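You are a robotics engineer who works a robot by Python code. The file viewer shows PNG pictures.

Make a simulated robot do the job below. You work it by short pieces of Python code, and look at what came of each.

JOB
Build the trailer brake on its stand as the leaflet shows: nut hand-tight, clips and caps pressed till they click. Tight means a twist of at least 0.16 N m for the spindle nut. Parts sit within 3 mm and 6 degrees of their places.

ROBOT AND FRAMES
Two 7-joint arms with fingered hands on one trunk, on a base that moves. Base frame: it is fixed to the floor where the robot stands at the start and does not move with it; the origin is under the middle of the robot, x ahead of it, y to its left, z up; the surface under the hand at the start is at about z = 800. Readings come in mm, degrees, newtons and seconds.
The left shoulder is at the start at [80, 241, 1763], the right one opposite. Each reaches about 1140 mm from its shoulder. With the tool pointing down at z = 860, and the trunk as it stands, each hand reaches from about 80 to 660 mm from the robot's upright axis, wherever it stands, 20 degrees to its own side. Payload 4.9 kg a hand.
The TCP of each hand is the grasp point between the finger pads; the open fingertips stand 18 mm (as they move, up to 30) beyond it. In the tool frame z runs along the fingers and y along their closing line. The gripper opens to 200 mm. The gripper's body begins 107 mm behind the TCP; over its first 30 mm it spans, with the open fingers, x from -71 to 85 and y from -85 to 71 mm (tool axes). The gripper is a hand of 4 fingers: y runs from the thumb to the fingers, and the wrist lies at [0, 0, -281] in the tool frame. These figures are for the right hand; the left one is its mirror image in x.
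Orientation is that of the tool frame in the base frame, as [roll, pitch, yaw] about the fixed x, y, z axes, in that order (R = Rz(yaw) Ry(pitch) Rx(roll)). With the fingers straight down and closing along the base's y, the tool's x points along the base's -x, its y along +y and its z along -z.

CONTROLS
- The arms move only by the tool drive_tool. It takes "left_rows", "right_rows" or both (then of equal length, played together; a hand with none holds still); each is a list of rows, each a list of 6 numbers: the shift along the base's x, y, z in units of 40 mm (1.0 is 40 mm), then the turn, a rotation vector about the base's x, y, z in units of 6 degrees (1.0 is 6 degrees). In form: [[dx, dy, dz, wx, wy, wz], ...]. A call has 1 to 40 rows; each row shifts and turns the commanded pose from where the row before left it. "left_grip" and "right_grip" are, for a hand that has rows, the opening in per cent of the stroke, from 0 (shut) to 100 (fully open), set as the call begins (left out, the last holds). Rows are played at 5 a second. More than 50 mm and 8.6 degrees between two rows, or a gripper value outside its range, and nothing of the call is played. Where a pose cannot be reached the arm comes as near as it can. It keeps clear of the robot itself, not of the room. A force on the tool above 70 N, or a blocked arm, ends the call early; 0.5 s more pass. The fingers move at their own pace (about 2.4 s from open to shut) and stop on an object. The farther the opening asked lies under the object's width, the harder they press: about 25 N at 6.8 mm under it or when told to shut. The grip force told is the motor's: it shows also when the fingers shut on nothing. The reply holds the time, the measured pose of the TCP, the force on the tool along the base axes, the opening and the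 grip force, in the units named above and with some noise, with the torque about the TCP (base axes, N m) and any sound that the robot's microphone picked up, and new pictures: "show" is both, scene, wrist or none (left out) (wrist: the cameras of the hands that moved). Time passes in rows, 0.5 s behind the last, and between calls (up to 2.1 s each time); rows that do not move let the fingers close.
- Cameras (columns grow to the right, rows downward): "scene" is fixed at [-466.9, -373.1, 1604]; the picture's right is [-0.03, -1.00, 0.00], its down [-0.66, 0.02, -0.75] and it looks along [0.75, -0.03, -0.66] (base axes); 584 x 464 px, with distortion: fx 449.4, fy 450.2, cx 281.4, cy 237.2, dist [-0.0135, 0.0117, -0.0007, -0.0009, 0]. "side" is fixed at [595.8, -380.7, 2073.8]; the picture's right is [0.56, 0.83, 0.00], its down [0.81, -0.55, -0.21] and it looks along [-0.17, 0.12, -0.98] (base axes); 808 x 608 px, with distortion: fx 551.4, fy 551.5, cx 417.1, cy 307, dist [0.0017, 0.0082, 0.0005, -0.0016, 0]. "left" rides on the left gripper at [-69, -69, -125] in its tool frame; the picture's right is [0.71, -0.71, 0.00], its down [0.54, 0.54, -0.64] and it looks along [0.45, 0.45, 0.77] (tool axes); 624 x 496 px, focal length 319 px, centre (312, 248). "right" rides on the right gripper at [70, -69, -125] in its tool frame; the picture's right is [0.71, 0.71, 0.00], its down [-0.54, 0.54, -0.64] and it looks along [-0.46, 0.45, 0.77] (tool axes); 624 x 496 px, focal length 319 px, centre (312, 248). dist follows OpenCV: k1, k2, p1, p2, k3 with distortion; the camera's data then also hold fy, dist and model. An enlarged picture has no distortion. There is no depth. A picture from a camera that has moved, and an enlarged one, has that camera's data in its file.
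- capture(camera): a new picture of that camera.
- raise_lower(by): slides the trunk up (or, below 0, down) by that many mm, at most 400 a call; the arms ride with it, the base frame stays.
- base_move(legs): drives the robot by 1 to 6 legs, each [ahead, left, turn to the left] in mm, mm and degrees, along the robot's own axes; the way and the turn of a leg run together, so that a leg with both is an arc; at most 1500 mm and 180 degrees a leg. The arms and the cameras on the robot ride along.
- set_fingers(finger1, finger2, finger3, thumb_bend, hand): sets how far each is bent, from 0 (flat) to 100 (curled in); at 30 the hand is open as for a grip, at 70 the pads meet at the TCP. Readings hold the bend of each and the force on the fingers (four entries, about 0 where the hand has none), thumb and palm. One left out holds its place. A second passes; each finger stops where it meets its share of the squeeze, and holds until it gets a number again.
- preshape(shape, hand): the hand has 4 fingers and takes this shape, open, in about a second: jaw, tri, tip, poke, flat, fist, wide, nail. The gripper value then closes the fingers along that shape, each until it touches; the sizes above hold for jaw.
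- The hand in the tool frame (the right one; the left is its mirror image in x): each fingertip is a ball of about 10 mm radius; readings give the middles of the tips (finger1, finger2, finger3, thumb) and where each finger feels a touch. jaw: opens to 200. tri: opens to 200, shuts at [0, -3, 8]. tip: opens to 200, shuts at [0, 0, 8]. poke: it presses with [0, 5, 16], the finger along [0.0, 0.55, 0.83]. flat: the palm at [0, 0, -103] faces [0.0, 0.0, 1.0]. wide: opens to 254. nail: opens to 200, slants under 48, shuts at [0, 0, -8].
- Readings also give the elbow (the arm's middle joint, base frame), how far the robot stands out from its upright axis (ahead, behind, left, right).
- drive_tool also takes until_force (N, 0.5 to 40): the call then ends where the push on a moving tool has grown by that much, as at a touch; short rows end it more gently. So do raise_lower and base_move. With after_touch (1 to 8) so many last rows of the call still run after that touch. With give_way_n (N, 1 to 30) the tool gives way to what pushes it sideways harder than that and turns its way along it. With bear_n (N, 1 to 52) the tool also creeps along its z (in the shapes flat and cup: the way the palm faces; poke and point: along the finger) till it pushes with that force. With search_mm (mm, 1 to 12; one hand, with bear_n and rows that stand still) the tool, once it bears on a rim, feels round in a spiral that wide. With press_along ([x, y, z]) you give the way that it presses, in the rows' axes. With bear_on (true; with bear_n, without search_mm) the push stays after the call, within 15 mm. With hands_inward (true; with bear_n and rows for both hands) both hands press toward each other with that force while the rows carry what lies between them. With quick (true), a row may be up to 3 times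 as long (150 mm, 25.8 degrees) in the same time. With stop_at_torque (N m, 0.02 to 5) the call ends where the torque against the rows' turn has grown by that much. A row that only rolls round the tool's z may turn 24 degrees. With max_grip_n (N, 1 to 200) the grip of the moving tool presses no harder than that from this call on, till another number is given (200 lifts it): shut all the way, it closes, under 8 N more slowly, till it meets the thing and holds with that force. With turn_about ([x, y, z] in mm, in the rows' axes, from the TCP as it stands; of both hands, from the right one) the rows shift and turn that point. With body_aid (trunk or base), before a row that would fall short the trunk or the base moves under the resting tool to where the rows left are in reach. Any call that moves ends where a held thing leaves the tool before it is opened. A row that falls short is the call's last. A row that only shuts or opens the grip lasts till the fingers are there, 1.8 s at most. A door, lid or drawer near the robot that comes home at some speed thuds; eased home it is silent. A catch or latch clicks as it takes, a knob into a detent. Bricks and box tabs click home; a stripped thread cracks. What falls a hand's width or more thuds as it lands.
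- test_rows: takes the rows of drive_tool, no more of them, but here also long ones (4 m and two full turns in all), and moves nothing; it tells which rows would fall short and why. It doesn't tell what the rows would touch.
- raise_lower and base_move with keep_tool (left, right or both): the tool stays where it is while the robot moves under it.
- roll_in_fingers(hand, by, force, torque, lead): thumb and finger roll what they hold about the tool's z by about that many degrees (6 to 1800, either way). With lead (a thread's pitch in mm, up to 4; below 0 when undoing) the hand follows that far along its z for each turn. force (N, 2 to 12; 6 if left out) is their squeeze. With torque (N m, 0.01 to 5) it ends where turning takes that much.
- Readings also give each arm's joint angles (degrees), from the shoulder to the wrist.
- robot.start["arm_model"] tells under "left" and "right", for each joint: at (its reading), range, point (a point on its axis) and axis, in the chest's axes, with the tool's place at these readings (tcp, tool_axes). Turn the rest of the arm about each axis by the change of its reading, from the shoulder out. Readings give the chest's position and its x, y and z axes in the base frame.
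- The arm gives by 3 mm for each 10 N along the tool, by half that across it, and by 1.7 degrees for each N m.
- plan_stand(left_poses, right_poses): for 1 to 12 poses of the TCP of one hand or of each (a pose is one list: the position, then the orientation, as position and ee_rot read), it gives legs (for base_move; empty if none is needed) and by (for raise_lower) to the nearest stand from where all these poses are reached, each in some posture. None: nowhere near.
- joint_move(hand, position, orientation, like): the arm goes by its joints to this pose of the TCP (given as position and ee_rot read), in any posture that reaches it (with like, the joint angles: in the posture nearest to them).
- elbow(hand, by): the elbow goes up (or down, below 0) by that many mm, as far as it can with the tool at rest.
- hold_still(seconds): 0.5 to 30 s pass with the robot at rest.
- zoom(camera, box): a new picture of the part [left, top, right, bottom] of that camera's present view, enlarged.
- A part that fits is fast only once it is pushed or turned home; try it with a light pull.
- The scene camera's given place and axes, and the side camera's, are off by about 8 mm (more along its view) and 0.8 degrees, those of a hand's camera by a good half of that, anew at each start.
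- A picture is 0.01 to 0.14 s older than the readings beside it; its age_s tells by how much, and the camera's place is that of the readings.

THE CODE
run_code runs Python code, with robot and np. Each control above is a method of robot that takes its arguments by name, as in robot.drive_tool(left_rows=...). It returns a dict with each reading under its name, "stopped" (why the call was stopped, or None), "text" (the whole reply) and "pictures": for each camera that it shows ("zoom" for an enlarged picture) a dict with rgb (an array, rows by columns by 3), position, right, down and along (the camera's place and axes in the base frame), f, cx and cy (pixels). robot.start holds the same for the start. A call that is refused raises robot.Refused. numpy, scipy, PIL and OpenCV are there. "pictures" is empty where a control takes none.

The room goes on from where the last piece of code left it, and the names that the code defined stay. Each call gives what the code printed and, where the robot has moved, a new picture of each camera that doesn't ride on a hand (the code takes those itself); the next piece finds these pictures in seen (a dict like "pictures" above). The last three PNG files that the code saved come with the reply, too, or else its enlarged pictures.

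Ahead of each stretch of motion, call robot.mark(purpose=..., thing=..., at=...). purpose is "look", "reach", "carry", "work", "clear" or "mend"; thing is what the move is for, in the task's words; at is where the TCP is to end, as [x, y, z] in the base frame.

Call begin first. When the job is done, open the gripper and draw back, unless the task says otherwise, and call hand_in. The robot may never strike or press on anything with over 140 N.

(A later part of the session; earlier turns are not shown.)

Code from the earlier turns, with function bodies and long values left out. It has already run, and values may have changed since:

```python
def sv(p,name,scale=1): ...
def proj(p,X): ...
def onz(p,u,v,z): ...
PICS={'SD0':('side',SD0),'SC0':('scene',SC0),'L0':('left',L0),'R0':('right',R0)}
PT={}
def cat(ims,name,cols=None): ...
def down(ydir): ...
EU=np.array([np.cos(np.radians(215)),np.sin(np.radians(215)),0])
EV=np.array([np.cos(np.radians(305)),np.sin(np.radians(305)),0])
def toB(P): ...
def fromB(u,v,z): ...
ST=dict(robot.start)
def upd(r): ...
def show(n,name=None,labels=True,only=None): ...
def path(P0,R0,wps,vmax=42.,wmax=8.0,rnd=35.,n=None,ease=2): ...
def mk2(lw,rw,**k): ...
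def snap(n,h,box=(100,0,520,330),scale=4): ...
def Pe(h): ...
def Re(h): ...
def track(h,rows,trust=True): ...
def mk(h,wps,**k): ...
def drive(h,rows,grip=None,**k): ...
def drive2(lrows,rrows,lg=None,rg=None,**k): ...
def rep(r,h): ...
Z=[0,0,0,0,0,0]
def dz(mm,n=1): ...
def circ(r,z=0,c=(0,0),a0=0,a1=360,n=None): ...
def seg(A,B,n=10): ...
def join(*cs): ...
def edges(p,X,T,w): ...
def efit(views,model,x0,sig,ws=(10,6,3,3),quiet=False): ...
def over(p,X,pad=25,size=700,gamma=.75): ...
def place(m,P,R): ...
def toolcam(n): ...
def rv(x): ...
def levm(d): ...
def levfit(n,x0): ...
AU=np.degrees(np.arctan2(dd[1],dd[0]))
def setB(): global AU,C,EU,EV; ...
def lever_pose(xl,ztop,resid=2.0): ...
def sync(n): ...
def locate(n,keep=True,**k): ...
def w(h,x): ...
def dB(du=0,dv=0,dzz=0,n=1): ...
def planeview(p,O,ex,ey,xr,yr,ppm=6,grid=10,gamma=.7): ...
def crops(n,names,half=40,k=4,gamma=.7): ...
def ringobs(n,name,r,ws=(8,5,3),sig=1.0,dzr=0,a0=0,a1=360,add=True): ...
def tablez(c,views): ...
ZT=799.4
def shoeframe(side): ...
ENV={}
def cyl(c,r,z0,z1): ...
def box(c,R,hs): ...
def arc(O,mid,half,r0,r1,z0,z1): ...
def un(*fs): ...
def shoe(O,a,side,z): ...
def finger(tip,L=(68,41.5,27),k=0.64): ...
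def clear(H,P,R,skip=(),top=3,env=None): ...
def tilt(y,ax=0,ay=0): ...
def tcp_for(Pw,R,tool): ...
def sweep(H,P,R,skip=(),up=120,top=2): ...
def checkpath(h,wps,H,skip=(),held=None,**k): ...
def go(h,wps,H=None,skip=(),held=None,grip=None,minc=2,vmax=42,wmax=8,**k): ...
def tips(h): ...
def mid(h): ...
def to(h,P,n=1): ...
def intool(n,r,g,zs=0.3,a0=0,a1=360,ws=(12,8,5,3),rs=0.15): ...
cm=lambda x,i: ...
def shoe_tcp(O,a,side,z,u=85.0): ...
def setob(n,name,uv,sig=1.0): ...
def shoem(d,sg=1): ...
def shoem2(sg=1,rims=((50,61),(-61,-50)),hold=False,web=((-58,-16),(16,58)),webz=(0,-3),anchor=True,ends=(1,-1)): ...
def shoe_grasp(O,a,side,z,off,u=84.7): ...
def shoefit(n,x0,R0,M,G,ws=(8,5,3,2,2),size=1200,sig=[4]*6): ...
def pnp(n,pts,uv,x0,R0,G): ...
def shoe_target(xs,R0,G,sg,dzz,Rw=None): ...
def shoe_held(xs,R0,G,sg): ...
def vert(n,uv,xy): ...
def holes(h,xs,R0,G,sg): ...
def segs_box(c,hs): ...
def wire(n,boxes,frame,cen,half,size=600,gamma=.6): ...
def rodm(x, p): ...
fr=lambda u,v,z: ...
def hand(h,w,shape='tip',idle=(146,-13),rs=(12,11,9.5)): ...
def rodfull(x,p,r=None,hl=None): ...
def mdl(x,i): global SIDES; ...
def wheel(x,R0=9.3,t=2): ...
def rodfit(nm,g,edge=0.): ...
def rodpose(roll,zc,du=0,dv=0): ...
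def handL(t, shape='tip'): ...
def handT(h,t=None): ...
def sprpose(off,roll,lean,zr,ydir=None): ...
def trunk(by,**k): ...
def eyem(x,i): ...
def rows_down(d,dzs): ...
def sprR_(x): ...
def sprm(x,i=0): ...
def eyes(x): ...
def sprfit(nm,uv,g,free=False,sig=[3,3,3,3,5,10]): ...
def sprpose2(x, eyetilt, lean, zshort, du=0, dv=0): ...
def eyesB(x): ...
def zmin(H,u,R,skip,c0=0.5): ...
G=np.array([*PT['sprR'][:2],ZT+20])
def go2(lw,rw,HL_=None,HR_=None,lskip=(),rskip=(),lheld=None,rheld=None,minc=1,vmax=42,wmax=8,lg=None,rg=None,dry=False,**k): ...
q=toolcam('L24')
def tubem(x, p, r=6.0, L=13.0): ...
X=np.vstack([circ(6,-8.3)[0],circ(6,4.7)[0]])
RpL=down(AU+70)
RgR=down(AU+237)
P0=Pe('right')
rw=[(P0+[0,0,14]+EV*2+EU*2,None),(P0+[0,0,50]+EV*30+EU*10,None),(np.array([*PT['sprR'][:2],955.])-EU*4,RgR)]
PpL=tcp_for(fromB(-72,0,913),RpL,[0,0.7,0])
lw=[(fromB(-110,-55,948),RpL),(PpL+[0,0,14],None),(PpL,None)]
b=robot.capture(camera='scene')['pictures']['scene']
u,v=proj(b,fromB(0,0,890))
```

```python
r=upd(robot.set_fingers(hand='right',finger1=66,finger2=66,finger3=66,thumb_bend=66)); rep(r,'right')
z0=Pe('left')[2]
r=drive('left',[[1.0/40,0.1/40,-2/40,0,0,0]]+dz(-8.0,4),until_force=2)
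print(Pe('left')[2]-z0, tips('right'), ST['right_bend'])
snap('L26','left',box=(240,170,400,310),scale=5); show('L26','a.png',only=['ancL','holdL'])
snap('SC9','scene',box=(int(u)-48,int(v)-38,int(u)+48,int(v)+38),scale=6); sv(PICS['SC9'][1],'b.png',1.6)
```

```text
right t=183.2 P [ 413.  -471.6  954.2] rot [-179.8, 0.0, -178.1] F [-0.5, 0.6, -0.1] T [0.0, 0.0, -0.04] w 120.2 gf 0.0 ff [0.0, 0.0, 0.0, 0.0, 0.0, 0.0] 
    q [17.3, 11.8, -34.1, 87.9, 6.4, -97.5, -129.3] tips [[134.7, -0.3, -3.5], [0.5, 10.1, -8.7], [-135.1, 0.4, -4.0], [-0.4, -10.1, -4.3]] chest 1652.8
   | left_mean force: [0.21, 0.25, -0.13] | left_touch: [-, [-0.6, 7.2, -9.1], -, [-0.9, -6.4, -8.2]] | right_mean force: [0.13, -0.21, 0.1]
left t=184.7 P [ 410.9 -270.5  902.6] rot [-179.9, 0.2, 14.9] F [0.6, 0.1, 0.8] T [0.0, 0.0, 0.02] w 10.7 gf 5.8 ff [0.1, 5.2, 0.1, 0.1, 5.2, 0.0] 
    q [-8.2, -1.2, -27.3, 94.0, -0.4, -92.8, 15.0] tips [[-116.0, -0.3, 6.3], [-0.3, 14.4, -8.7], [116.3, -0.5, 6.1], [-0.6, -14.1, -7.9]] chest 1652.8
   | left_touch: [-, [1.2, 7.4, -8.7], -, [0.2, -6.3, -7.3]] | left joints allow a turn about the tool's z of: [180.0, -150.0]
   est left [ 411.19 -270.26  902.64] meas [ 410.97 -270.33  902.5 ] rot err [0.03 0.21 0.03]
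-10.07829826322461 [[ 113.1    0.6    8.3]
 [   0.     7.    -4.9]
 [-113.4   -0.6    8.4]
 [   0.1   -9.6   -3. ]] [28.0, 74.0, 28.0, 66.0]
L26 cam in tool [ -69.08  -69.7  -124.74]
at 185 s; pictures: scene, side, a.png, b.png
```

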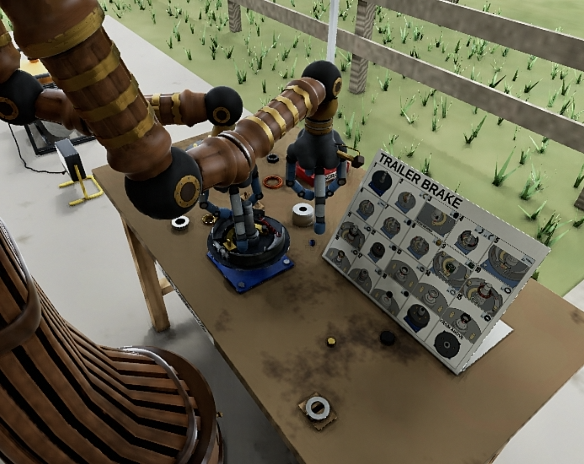

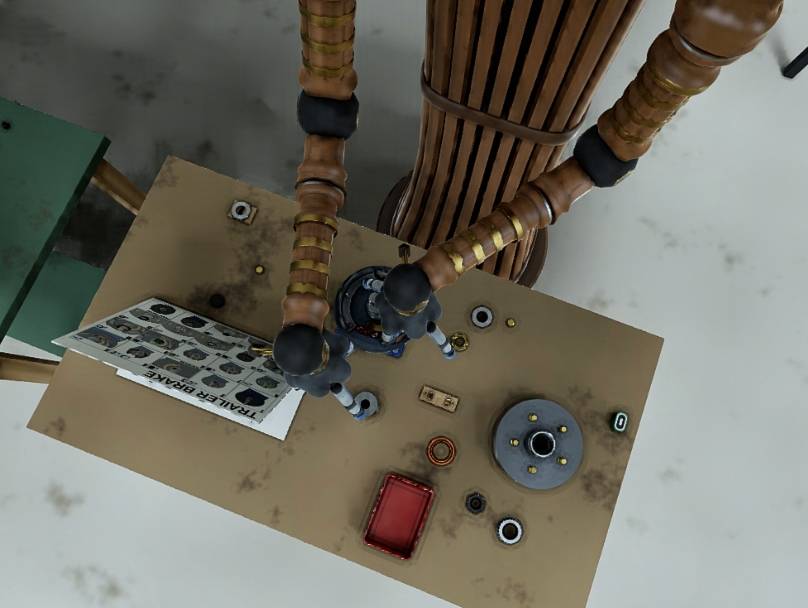

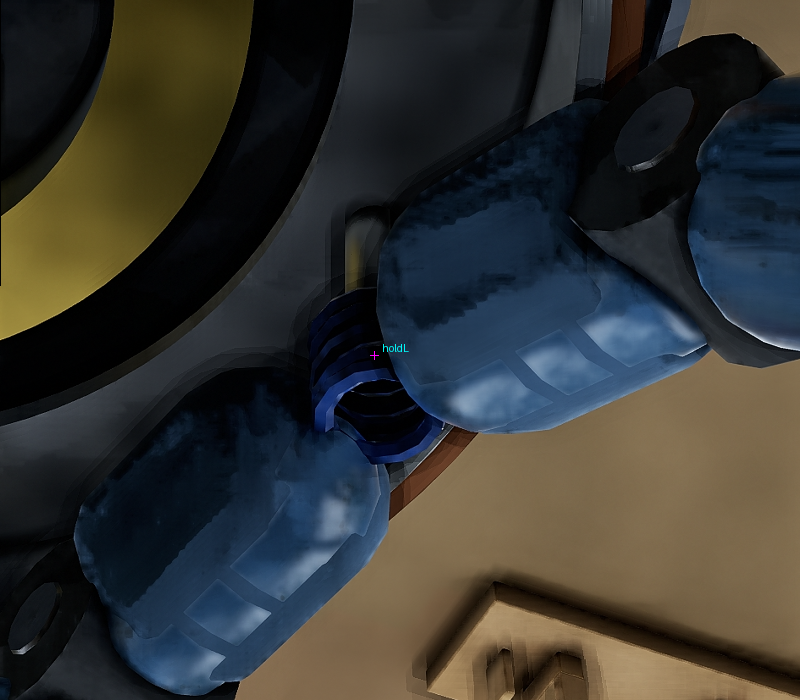

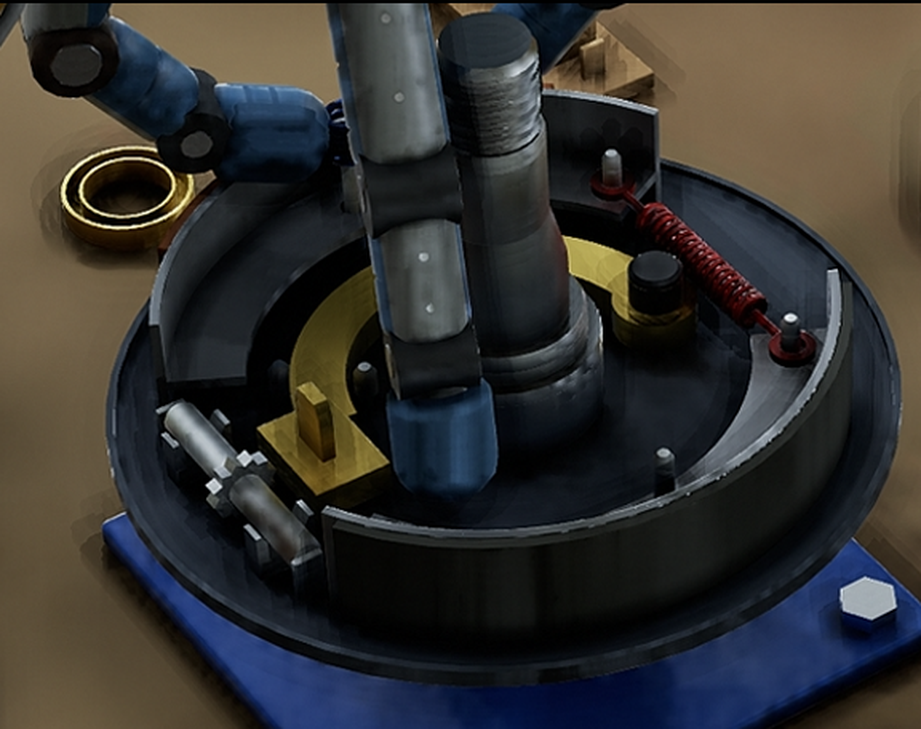

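```python
robot.mark(purpose='clear',thing='hold-down spring (left)',at=fromB(-72,0,940).round().tolist())
r=drive2([Z]*2,[Z]*2,lg=9.5,max_grip_n=200)
print(ST['right_bend'])
snap('L27','left',box=(240,140,400,310),scale=5); show('L27','a.png',only=['x'])
```

```text
left t=186.2 P [ 410.8 -270.4  902.6] rot [-179.9, 0.2, 14.9] F [0.6, -0.3, 0.3] T [-0.01, 0.04, -0.02] w 18.9 gf 0.0 ff [0.0, 0.0, 0.0, 0.0, 0.4, 0.0] 
    q [-8.3, -1.2, -27.3, 94.0, -0.4, -92.8, 15.0] tips [[-116.0, -0.3, 6.3], [0.3, 18.2, -9.2], [116.3, -0.5, 6.1], [0.6, -18.4, -7.5]] chest 1652.8
right t=186.2 P [ 413.  -471.6  954.2] rot [-179.8, 0.0, -178.1] F [-1.0, 0.7, -0.2] T [0.0, 0.0, -0.04] w 34.5 gf 0.1 ff [0.0, 0.1, 0.0, 0.0, 0.1, 0.0] 
    q [17.3, 11.8, -34.1, 87.9, 6.4, -97.5, -129.3] tips [[45.7, 0.1, 13.6], [0.7, 18.8, 8.4], [-45.2, 0.5, 14.1], [0.3, -14.5, 3.9]] chest 1652.8
   | left_mean force: [0.07, -0.15, -0.04] | right_mean force: [0.17, 0.04, -0.16] | left joints allow a turn about the tool's z of: [180.0, -150.0] | right joints allow a turn about the tool's z of: [310.0, -100.0]
   est left [ 411.1  -270.27  902.62] meas [ 410.87 -270.28  902.55] rot err [0.03 0.21 0.02]
   est right [ 412.7  -471.14  954.56] meas [ 412.57 -471.29  954.26] rot err [-0.22 -0.02  0.03]
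[54.0, 66.0, 54.0, 65.0]
L27 cam in tool [ -69.1   -69.61 -124.84]
at 186 s; pictures: scene, side, a.png
```

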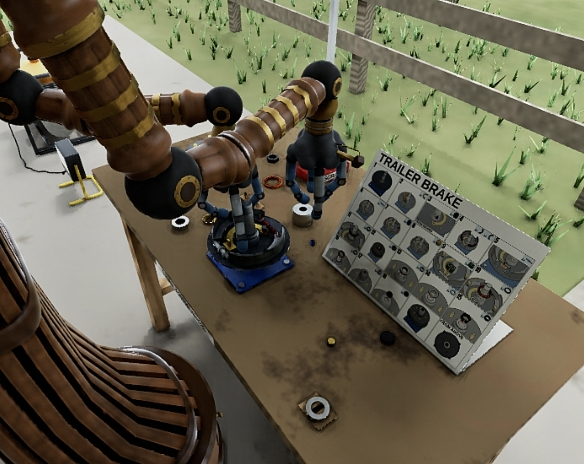

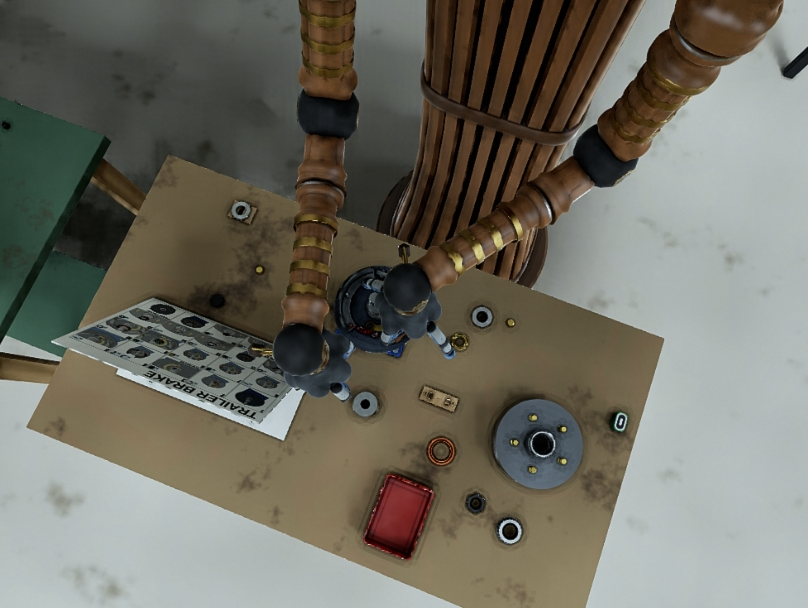

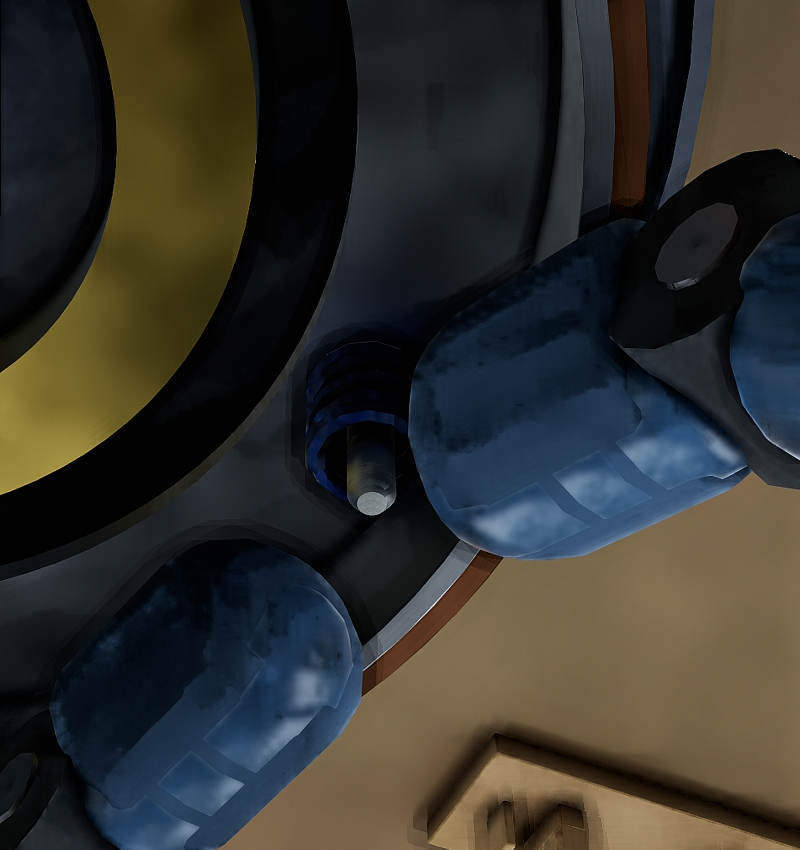

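```python
ENV['sprL']=cyl(fromB(-72,0,0),6.2,881.8,895)
robot.mark(purpose='reach',thing='hold-down spring (right) and left cap',at=[*np.round(PT['sprR'][:2]).tolist(),820])
P0=Pe('left'); HLm=hand('left',26,'nail',idle=[(146,-13),(116,6)])
lw=[(P0+[0,0,36],None),(fromB(-215,-62,935),None),(np.array([*PT['capL'][:2],870.]),None),(np.array([*PT['capL'][:2],838.]),None)]
HRm=hand('right',20,'jaw')
rw=[(np.array([*PT['sprR'][:2],900.])-EU*2+EV*2,RgR),(np.array([*PT['sprR'][:2],845.])+EV*0.5,RgR)]
r=go2(lw,rw,HLm,HRm,lskip=('shoeL','holdL'),lg=13,vmax=36)
snap('L28','left',box=(230,100,400,270),scale=5); show('L28','a.png',only=['capL'])
snap('R41','right',box=(220,100,400,280),scale=5); show('R41','b.png',only=['sprR'])
```

```text
path 12 rows [(4.6, 'spindle', '-x', 0), (7.5, 'shoeR', '-x', 0), (12.3, 'sprL', 'f2n', 0), (19.7, 'lever', '-x', 0)]
path 6 rows [(5.1, 'leaflet', 'th', 4), (11.5, 'plate', 'f2', 5), (17.1, 'sprR', 'f2n', 5), (25.2, 'table', 'f2n', 5)]
hands apart 53 12 rows every row is in reach
left t=189.0 P [542.1 -68.5 838.7] rot [-179.8, 0.3, 14.9] F [0.7, -0.9, 0.4] T [0.05, -0.05, -0.02] w 26.5 gf 0.1 ff [0.0, 0.0, 0.0, 0.0, 0.0, 0.0] 
    q [-0.6, -21.7, -4.8, 103.0, -1.6, -81.5, -15.3] tips [[-145.9, 0.1, -14.2], [0.0, 21.4, -8.2], [139.5, 0.1, -7.6], [-0.5, -22.6, -7.7]] chest 1652.4
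right t=189.0 P [ 410.9 -472.9  845.3] rot [-179.8, -0.1, -178.1] F [-0.7, -0.3, 0.4] T [0.02, -0.02, 0.0] w 13.2 gf 0.1 ff [0.0, 0.1, 0.1, 0.0, 0.0, 0.0] 
    q [15.4, 13.3, -34.2, 70.8, 7.3, -81.8, -129.3] tips [[20.5, -0.3, 9.2], [0.7, 18.8, 8.4], [-19.9, 0.1, 9.3], [-0.8, -20.0, 7.8]] chest 1652.4
   | left joints allow a turn about the tool's z of: [210.0, -50.0] | right joints allow a turn about the tool's z of: [310.0, -90.0]
   est left [541.09 -69.05 838.35] meas [541.1  -68.95 838.6 ] rot err [0.03 0.32 0.02]
   est right [ 409.91 -473.46  845.15] meas [ 409.99 -472.81  845.48] rot err [-0.15  0.06  0.01]
L28 cam in tool [ -71.41  -69.35 -124.59]
R41 cam in tool [  71.34  -69.22 -125.13]
at 189 s; pictures: scene, side, a.png, b.png
```

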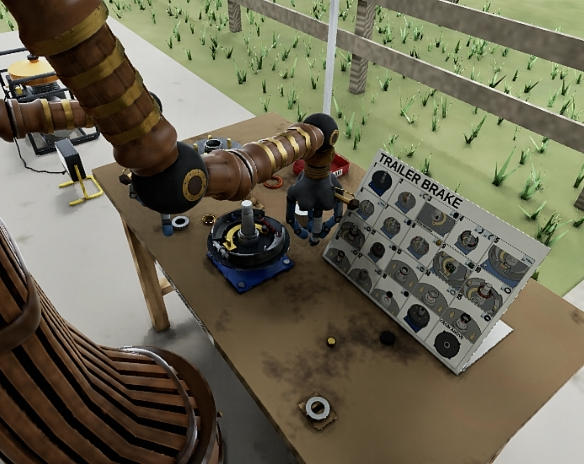

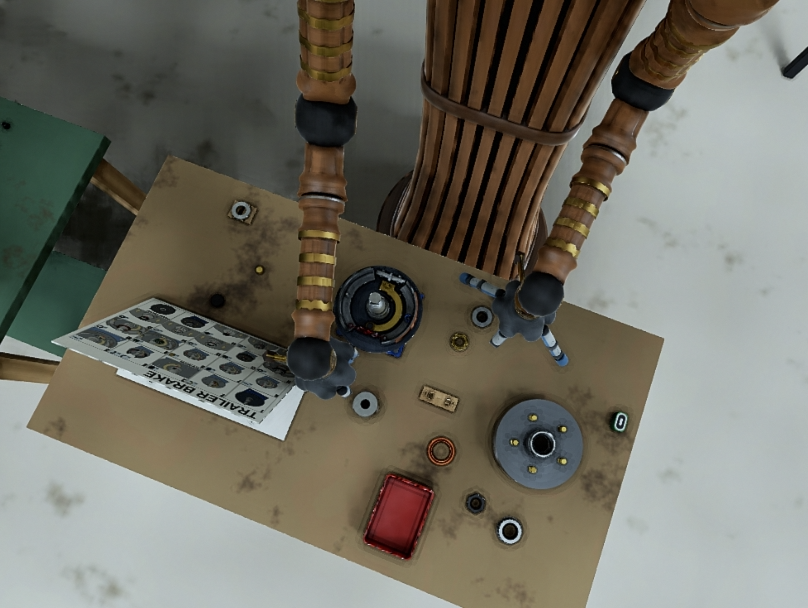

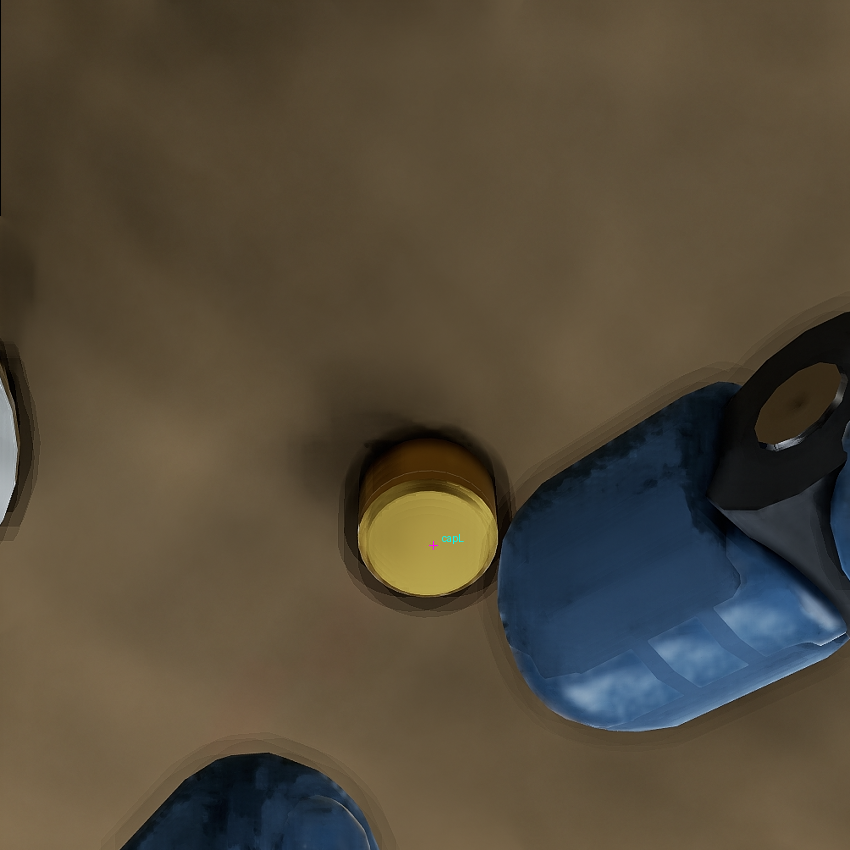

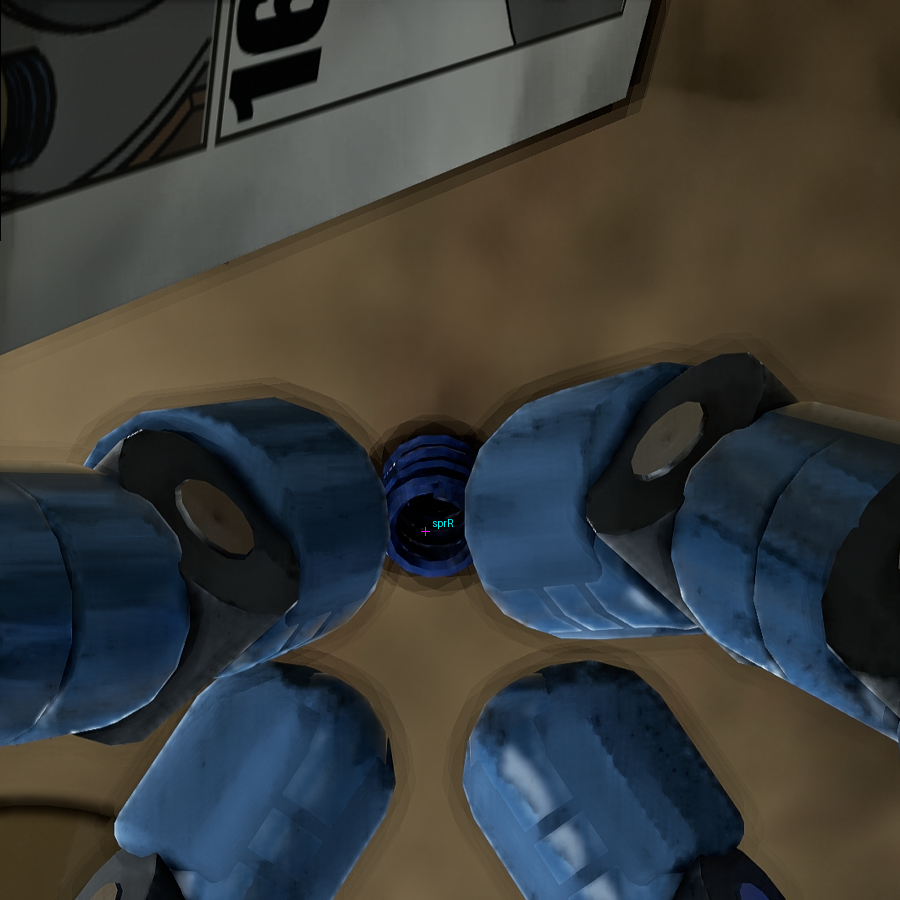

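```python
q=toolcam('L28'); g=onz(q,428,543,Pe('left')[2]-809.6); print('cap in tool',g)
q=toolcam('R41'); g2=onz(q,434,534,Pe('right')[2]-812.6); print('spring in tool',g2)
dl=Re('left')@np.array([g[0],g[1],0]); dr=Re('right')@np.array([g2[0],g2[1],0]); print(dl,dr)
print(clear(handT('right'),Pe('right')+dr-[0,0,24.5],Re('right')))
lr=rows_down(dl,[12,10,6,4,3,2,2]); rr=rows_down(dr,[8,7,4.5,3,1.8,0,0])
r=drive2(lr,rr,until_force=2.5)
snap('R42','right',box=(240,150,380,290),scale=5); show('R42','b.png',only=['sprR'])
snap('L29','left',box=(240,170,390,310),scale=5); show('L29','a.png',only=['capL'])
```

```text
cap in tool [ 0.42  0.27 28.75]
spring in tool [ 0.24  0.17 32.55]
[ 0.48 -0.16 -0.  ] [-0.25  0.16  0.  ]
[(-0.5, 'table', 'bn'), (3.1, 'sprR', 'f2'), (4.2, 'plate', 'f2')]
left t=191.7 P [542.4 -69.8 801.5] rot [-179.9, 0.2, 14.9] F [-0.3, -0.1, 1.0] T [0.03, 0.0, -0.01] w 25.3 gf 0.1 ff [0.1, 0.4, 0.0, 0.0, 1.0, 0.1] 
    q [-0.6, -20.2, -4.8, 96.7, -1.5, -76.6, -15.1] tips [[-145.9, 0.1, -14.2], [0.0, 21.4, -8.2], [145.7, 0.3, -12.8], [-0.5, -22.6, -7.7]] chest 1652.4
right t=191.7 P [ 409.2 -473.6  820.6] rot [-179.8, 0.0, -178.1] F [0.2, 0.3, -0.4] T [0.0, -0.02, 0.02] w 13.2 gf 0.1 ff [0.1, 0.0, 0.0, 0.0, 0.1, 0.0] 
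    q [14.4, 14.4, -34.2, 65.9, 8.0, -77.9, -129.0] tips [[20.5, -0.3, 9.2], [0.7, 18.8, 8.4], [-19.9, 0.1, 9.3], [-0.8, -20.0, 7.8]] chest 1652.4
STOPPED stopped in row 7 (left hand): the force on the tool changed by as much as was asked; the commanded pose now lies on the row's line, as far along as the tool got
   | left_touch: [-, [0.1, 21.9, 1.7], -, [0.2, -22.9, 1.7]] | left joints allow a turn about the tool's z of: [210.0, -60.0] | right joints allow a turn about the tool's z of: [310.0, -50.0] | stopped in row 7 (left hand): the force on the tool changed by as much as was asked; the commanded pose now lies on the row's line, as far along as the tool got
   est left [542.02 -70.21 802.05] meas [542.02 -70.21 802.05] rot err [-0.02  0.2   0.01]
   est right [ 410.06 -473.01  821.28] meas [ 410.06 -473.01  821.28] rot err [-0.2  -0.01 -0.02]
R42 cam in tool [  67.68  -68.03 -126.36]
L29 cam in tool [ -70.18  -69.07 -125.94]
at 192 s; pictures: scene, side, b.png, a.png
```

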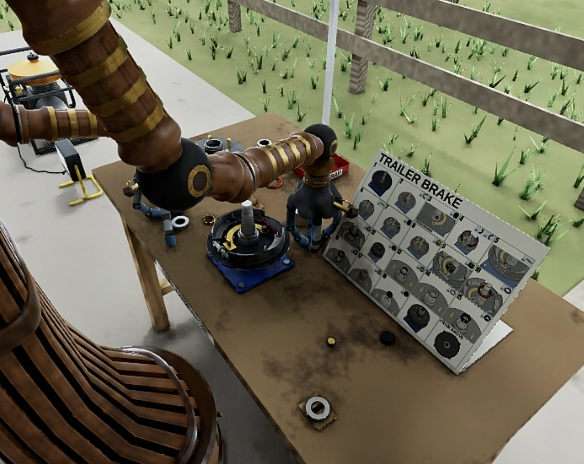

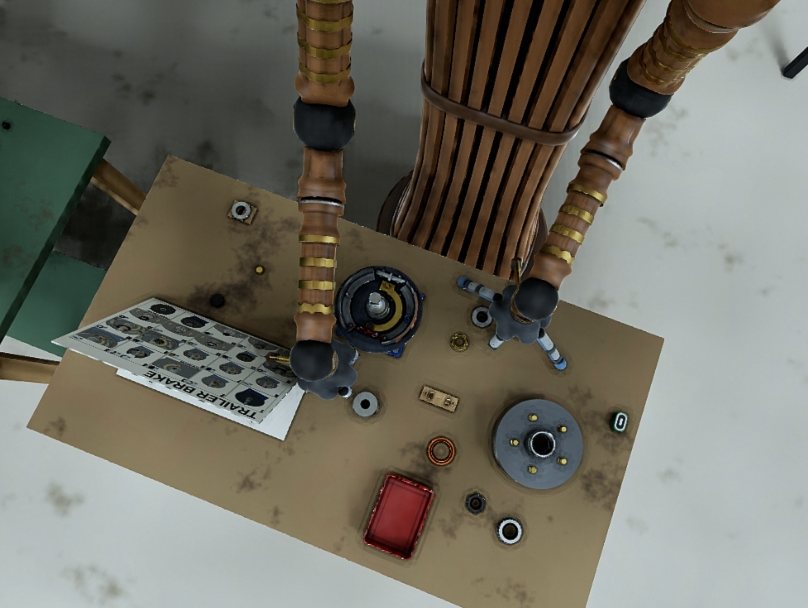

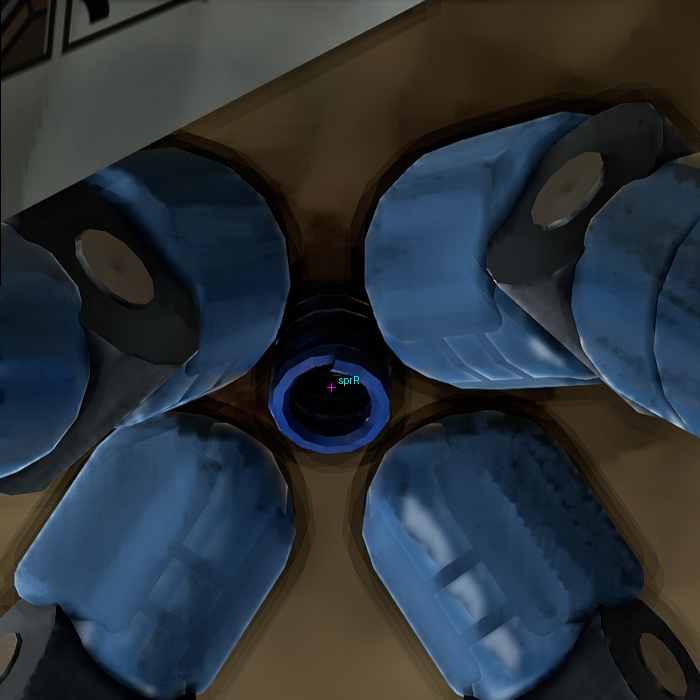

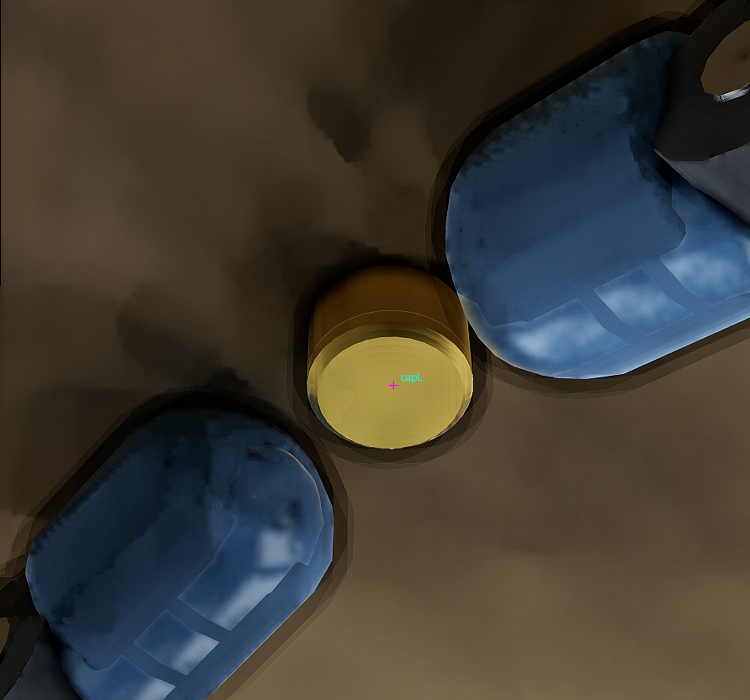

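```python
r=drive('left',[Z]*4,grip=0,max_grip_n=6,bear_n=3)
r=drive2([[0,0,z/40,0,0,0] for z in(4,6,8,8,8)],[Z]*5,max_grip_n=6)
r=upd(robot.set_fingers(hand='right',finger1=74,finger2=74,finger3=74,thumb_bend=74)); rep(r,'right')
snap('R43','right',box=(240,150,380,290),scale=5); show('R43','b.png',only=['sprR'])
snap('L30','left',box=(255,190,359,272),scale=6); show('L30','a.png',only=['x'])
```

```text
left t=193.6 P [541.6 -71.3 803.9] rot [-179.9, 0.1, 14.9] F [-0.1, -0.4, 7.9] T [0.01, 0.0, 0.01] w 13.3 gf 6.4 ff [3.9, 4.0, 3.9, 0.0, 4.0, 0.0] 
    q [-0.6, -20.2, -4.8, 97.0, -1.6, -76.8, -15.0] tips [[-134.5, 0.1, -3.4], [0.0, 16.0, -9.1], [136.3, -0.4, -4.9], [-0.3, -16.3, -8.1]] chest 1652.4
   | left_mean force: [0.03, 0.23, 4.56] | left_touch: [[-134.1, 0.1, 4.1], [-0.8, 7.7, -7.9], [136.4, -0.1, 3.3], [-0.7, -8.0, -7.6]] | right_mean force: [-0.05, -0.17, -0.12] | left joints allow a turn about the tool's z of: [210.0, -60.0]
   est left [542.17 -70.76 803.53] meas [542.17 -70.76 803.53] rot err [0.01 0.12 0.05]
left t=195.0 P [543.  -70.1 833.3] rot [-179.8, 0.1, 14.9] F [-0.1, 0.0, -0.5] T [-0.01, -0.01, -0.03] w 12.2 gf 3.2 ff [0.2, 2.4, 0.0, 0.0, 2.5, 0.1] 
    q [-0.7, -21.4, -4.8, 102.3, -1.7, -81.0, -15.1] tips [[-128.8, -0.2, -1.0], [-0.3, 15.7, -8.6], [131.2, 0.2, -0.9], [-0.3, -16.3, -8.1]] chest 1652.3
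right t=195.0 P [ 409.3 -473.5  820.6] rot [-179.8, 0.0, -178.1] F [0.3, 0.4, 0.6] T [0.0, -0.02, -0.03] w 13.2 gf 0.0 ff [0.0, 0.0, 0.1, 0.0, 0.0, 0.0] 
    q [14.4, 14.4, -34.2, 65.9, 8.0, -77.9, -129.0] tips [[20.5, -0.3, 9.2], [0.7, 18.8, 8.4], [-19.9, 0.1, 9.3], [-0.8, -20.0, 7.8]] chest 1652.3
   | left_touch: [-, [-0.7, 7.6, -7.4], -, [-0.8, -7.6, -6.4]] | left joints allow a turn about the tool's z of: [210.0, -50.0] | right joints allow a turn about the tool's z of: [310.0, -50.0]
   est left [542.66 -70.16 833.47] meas [542.66 -70.16 833.47] rot err [0.14 0.13 0.02]
   est right [ 410.1  -472.96  821.28] meas [ 410.15 -472.9   821.28] rot err [-0.2  -0.01 -0.02]
right t=196.3 P [ 409.4 -473.6  820.7] rot [-179.8, 0.0, -178.1] F [-0.2, 0.0, -0.5] T [0.02, 0.0, 0.0] w 6.0 gf 2.7 ff [1.3, 1.1, 1.2, 0.0, 1.5, 0.1] 
    q [14.4, 14.4, -34.2, 65.9, 8.0, -77.9, -129.0] tips [[15.9, 0.2, 8.1], [-0.1, 17.0, 9.3], [-13.7, 0.1, 8.2], [0.8, -12.9, 7.6]] chest 1652.3
   | left_mean force: [-0.06, -0.12, -0.14] | left_touch: [-, [-1.0, 8.4, -7.5], -, [-1.3, -8.5, -6.8]] | right_mean force: [-0.08, 0.12, 0.12] | right_touch: [[8.1, 0.8, 7.9], [1.3, 8.6, 8.5], [-5.7, 1.9, 7.9], [0.2, -5.1, 8.3]]
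R43 cam in tool [  67.78  -68.03 -126.36]
L30 cam in tool [ -70.03  -69.41 -125.34]
at 196 s; pictures: scene, side, b.png, a.png
```

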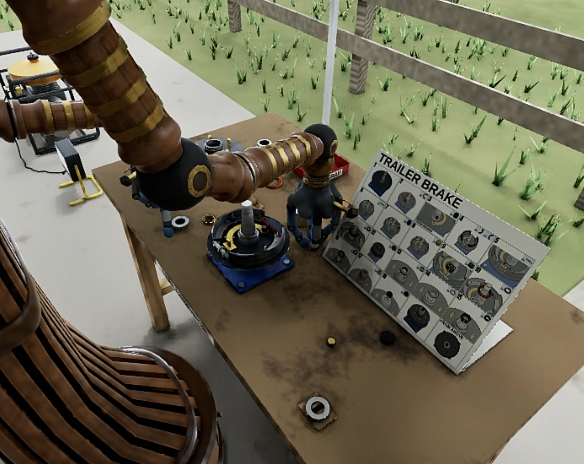

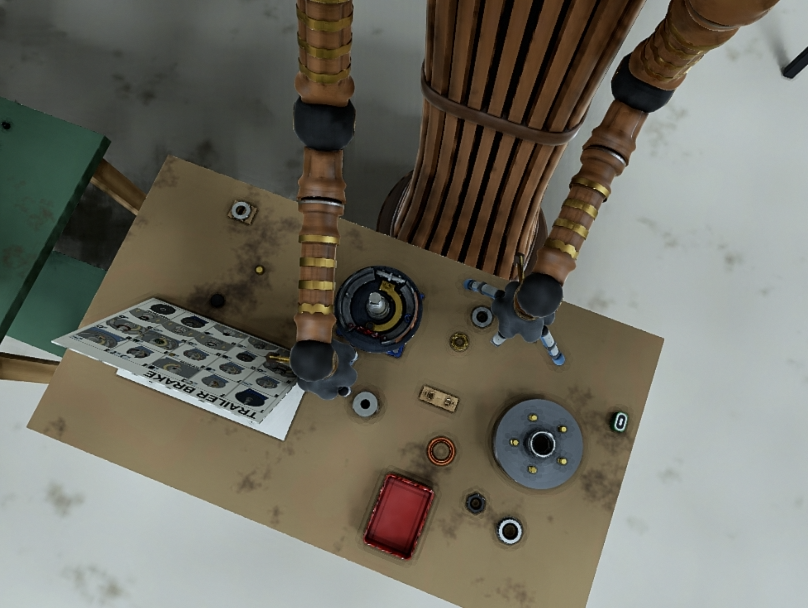

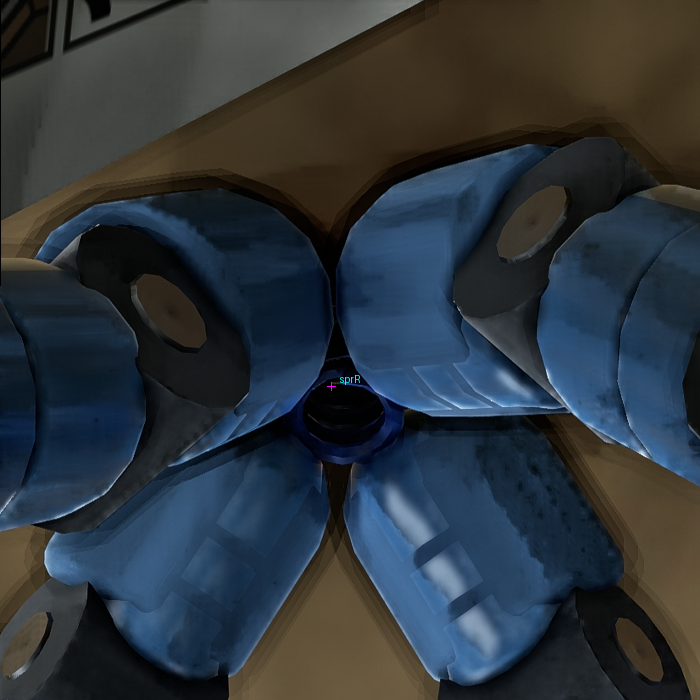

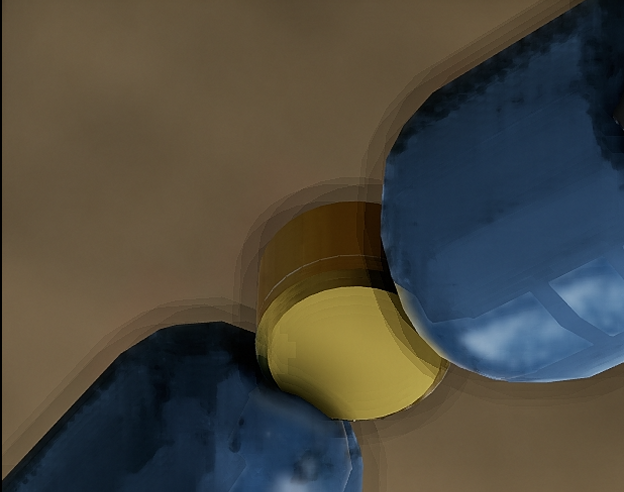

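```python
robot.mark(purpose='carry',thing='hold-down spring (right)',at=fromB(72,0,922).round().tolist())
RpR=down(AU+241); P0=Pe('right'); st=np.array([1.1,1.7,0])
PpR=tcp_for(fromB(72,0,930),RpR,st)
rw=[(P0+[0,0,8],None),(P0+[0,0,40]+EV*2-EU*2,None),(P0+[0,0,100]-EU*2,None),(fromB(78,70,948),RpR),(PpR+[0,0,14]+EU*2,None),(PpR,None)]
P1=Pe('left'); lw=[(P1+[0,0,70],None),(fromB(-245,-50,940),None)]
r=go2(lw,rw,handT('left'),handT('right'),lskip=('capL',),rskip=('sprR','table'),rheld=np.array([[1,1.7,15.,6]]),vmax=28)
snap('R44','right',box=(190,100,440,370),scale=5); show('R44','a.png',only=['ancL','ancR','holdL','holdR','cliptop','stub1','stub2'])
snap('SC10','scene',box=(int(u)-48,int(v)-38,int(u)+48,int(v)+38),scale=6); sv(PICS['SC10'][1],'b.png',1.6)
```

```text
path 8 rows [(28.6, 'table', 'a', 0), (39.1, 'obear', 'f2', 0), (67.3, 'shoeL', 'an', 7), (75.4, 'retainer', 'f2', 0)]
path 13 rows [(5.6, 'holdR', 'held', 12), (6.4, 'plate', 'f2', 0), (8.3, 'leaflet', 'th', 0), (8.8, 'shoeR', 'an', 12)]
hands apart 155 13 rows every row is in reach
left t=199.4 P [ 522.6 -129.9  940.8] rot [-179.7, 0.1, 14.9] F [-0.4, -0.3, -0.5] T [0.03, 0.02, 0.03] w 12.2 gf 3.1 ff [0.0, 2.4, 0.0, 0.0, 2.3, 0.1] 
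    q [-2.3, -17.1, -10.5, 113.7, -3.1, -97.0, -8.5] tips [[-130.0, -0.1, -2.4], [-0.3, 15.7, -8.6], [133.7, -0.3, -2.6], [-0.3, -16.3, -8.1]] chest 1652.3
right t=199.4 P [ 290.7 -355.   929.7] rot [-179.8, -0.1, -174.5] F [0.5, 0.6, 0.2] T [0.01, -0.03, -0.01] w 5.7 gf 2.5 ff [1.5, 1.4, 1.2, 0.0, 1.5, 0.0] 
    q [21.9, -13.0, -26.9, 107.7, -6.1, -95.9, -146.5] tips [[15.9, 0.2, 8.1], [-0.1, 17.0, 9.3], [-13.7, 0.1, 8.2], [0.8, -12.9, 7.6]] chest 1652.3
   | left_touch: [-, [-1.3, 7.7, -6.6], -, [-0.9, -8.2, -7.2]] | right_touch: [[7.2, 1.5, 7.7], [2.1, 7.5, 9.0], [-5.6, 2.0, 7.2], [-1.0, -5.1, 8.1]] | left joints allow a turn about the tool's z of: [180.0, -90.0] | right joints allow a turn about the tool's z of: [360.0, -30.0]
   est left [ 523.39 -130.22  940.19] meas [ 522.84 -129.59  940.39] rot err [0.22 0.11 0.1 ]
   est right [ 292.68 -354.49  929.94] meas [ 291.94 -354.37  929.9 ] rot err [-0.22  0.08 -0.34]
R44 cam in tool [  66.63  -68.29 -125.45]
at 199 s; pictures: scene, side, a.png, b.png
```

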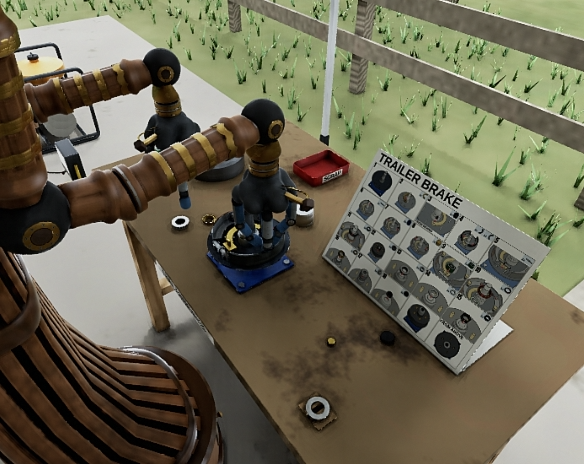

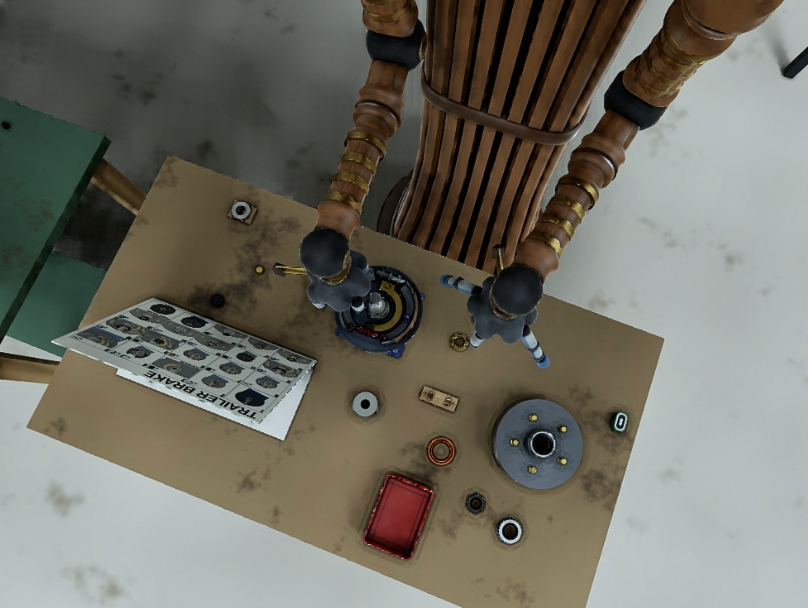

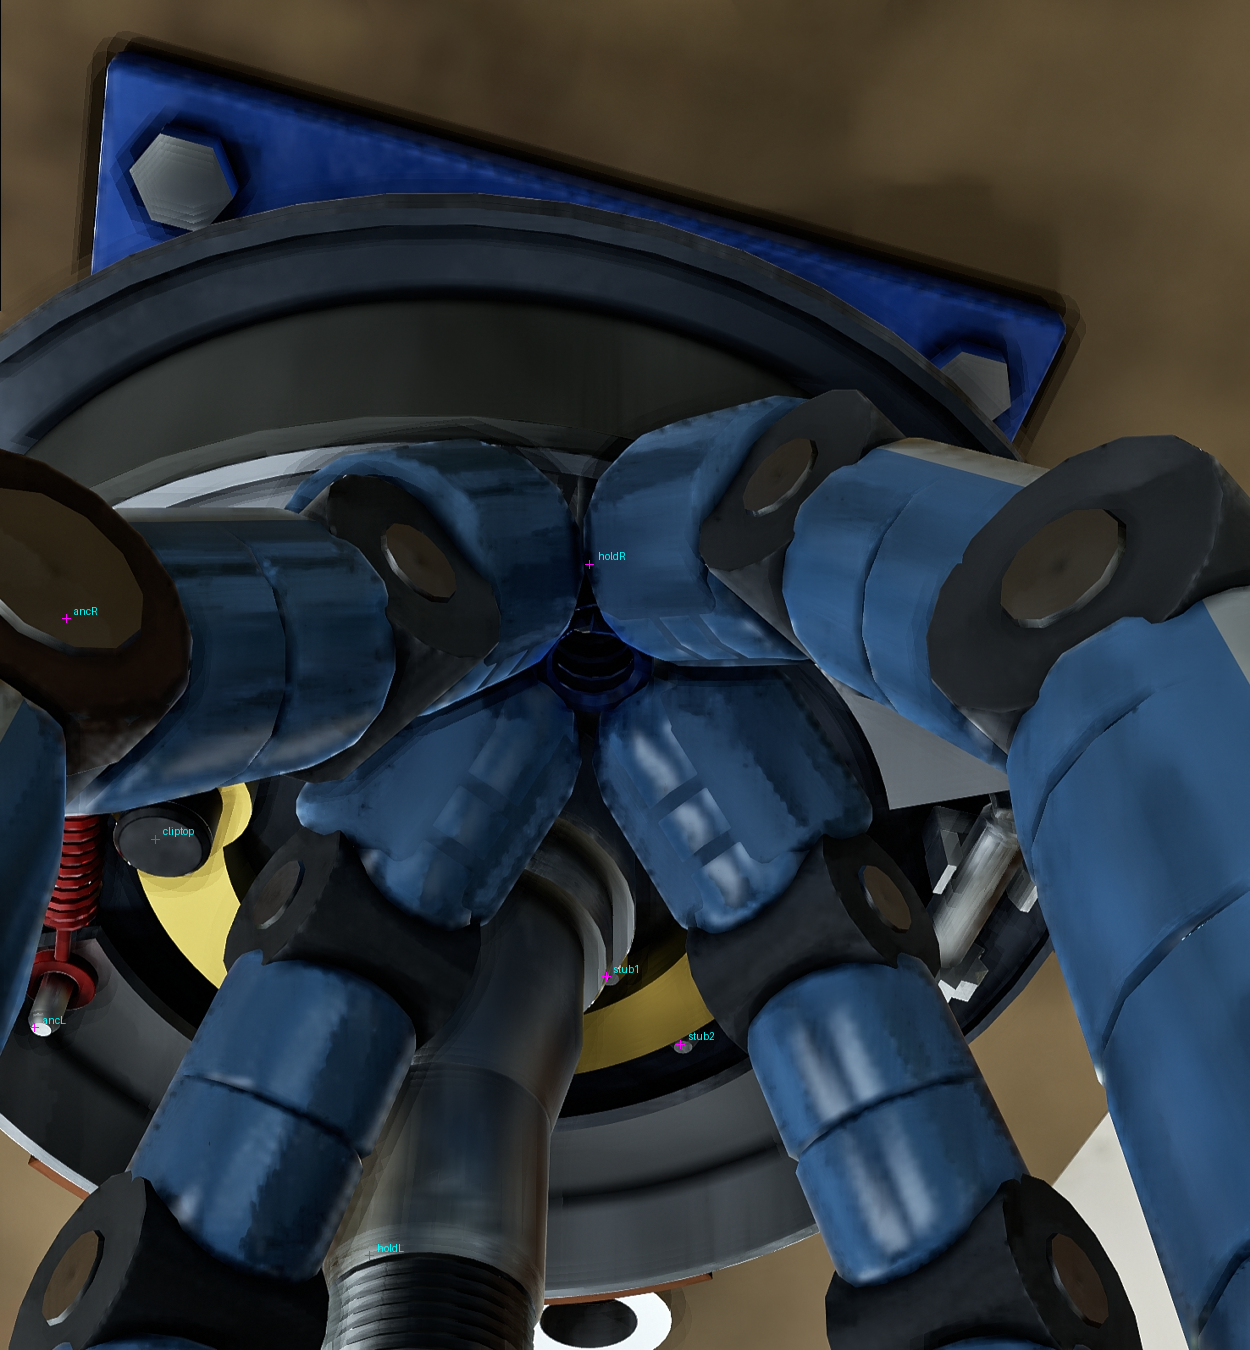

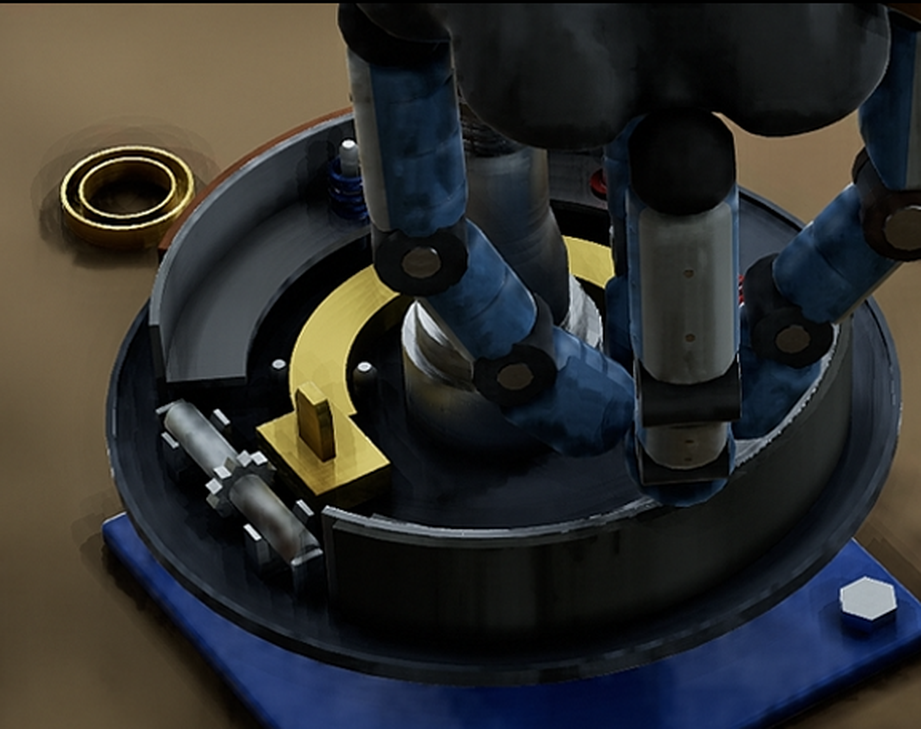

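```python
locate('R44',ancL=(41,1029,.7),stub1=(610,979,1.2),stub2=(683,1047,1),cliptop=(160,843,1.5),baseA=(180,181,3))
snap('R45','right',box=(256,180,360,262),scale=6)
o=[]
for n in('R42','R43','R45'):
    q=toolcam(n); c=(0.3,0.6) if n=='R42' else (1.1,1.8)
    X=np.vstack([circ(6,8,c)[0],circ(4.4,8,c)[0],circ(6,21,c)[0]]); o.append(over(q,X,pad=18,size=520,gamma=.4))
cat(o,'a.png')
print(toB(w('right',[1.1,1.8,21])))
```

```text
locate R44 [-0.36 -0.39 -0.85  0.02 -0.05 -0.03] res [-0.7  0.6 -0.4  0.1  0.9 -0.7  0.6 -0.8  0.   0.2]
sync right by [ 0.31 -0.23  0.52] [-0.29  0.05 -0.32]
R45 cam in tool [  66.63  -68.29 -125.45]
[ 72.62  -0.36 909.46]
at 199 s; pictures: a.png
```

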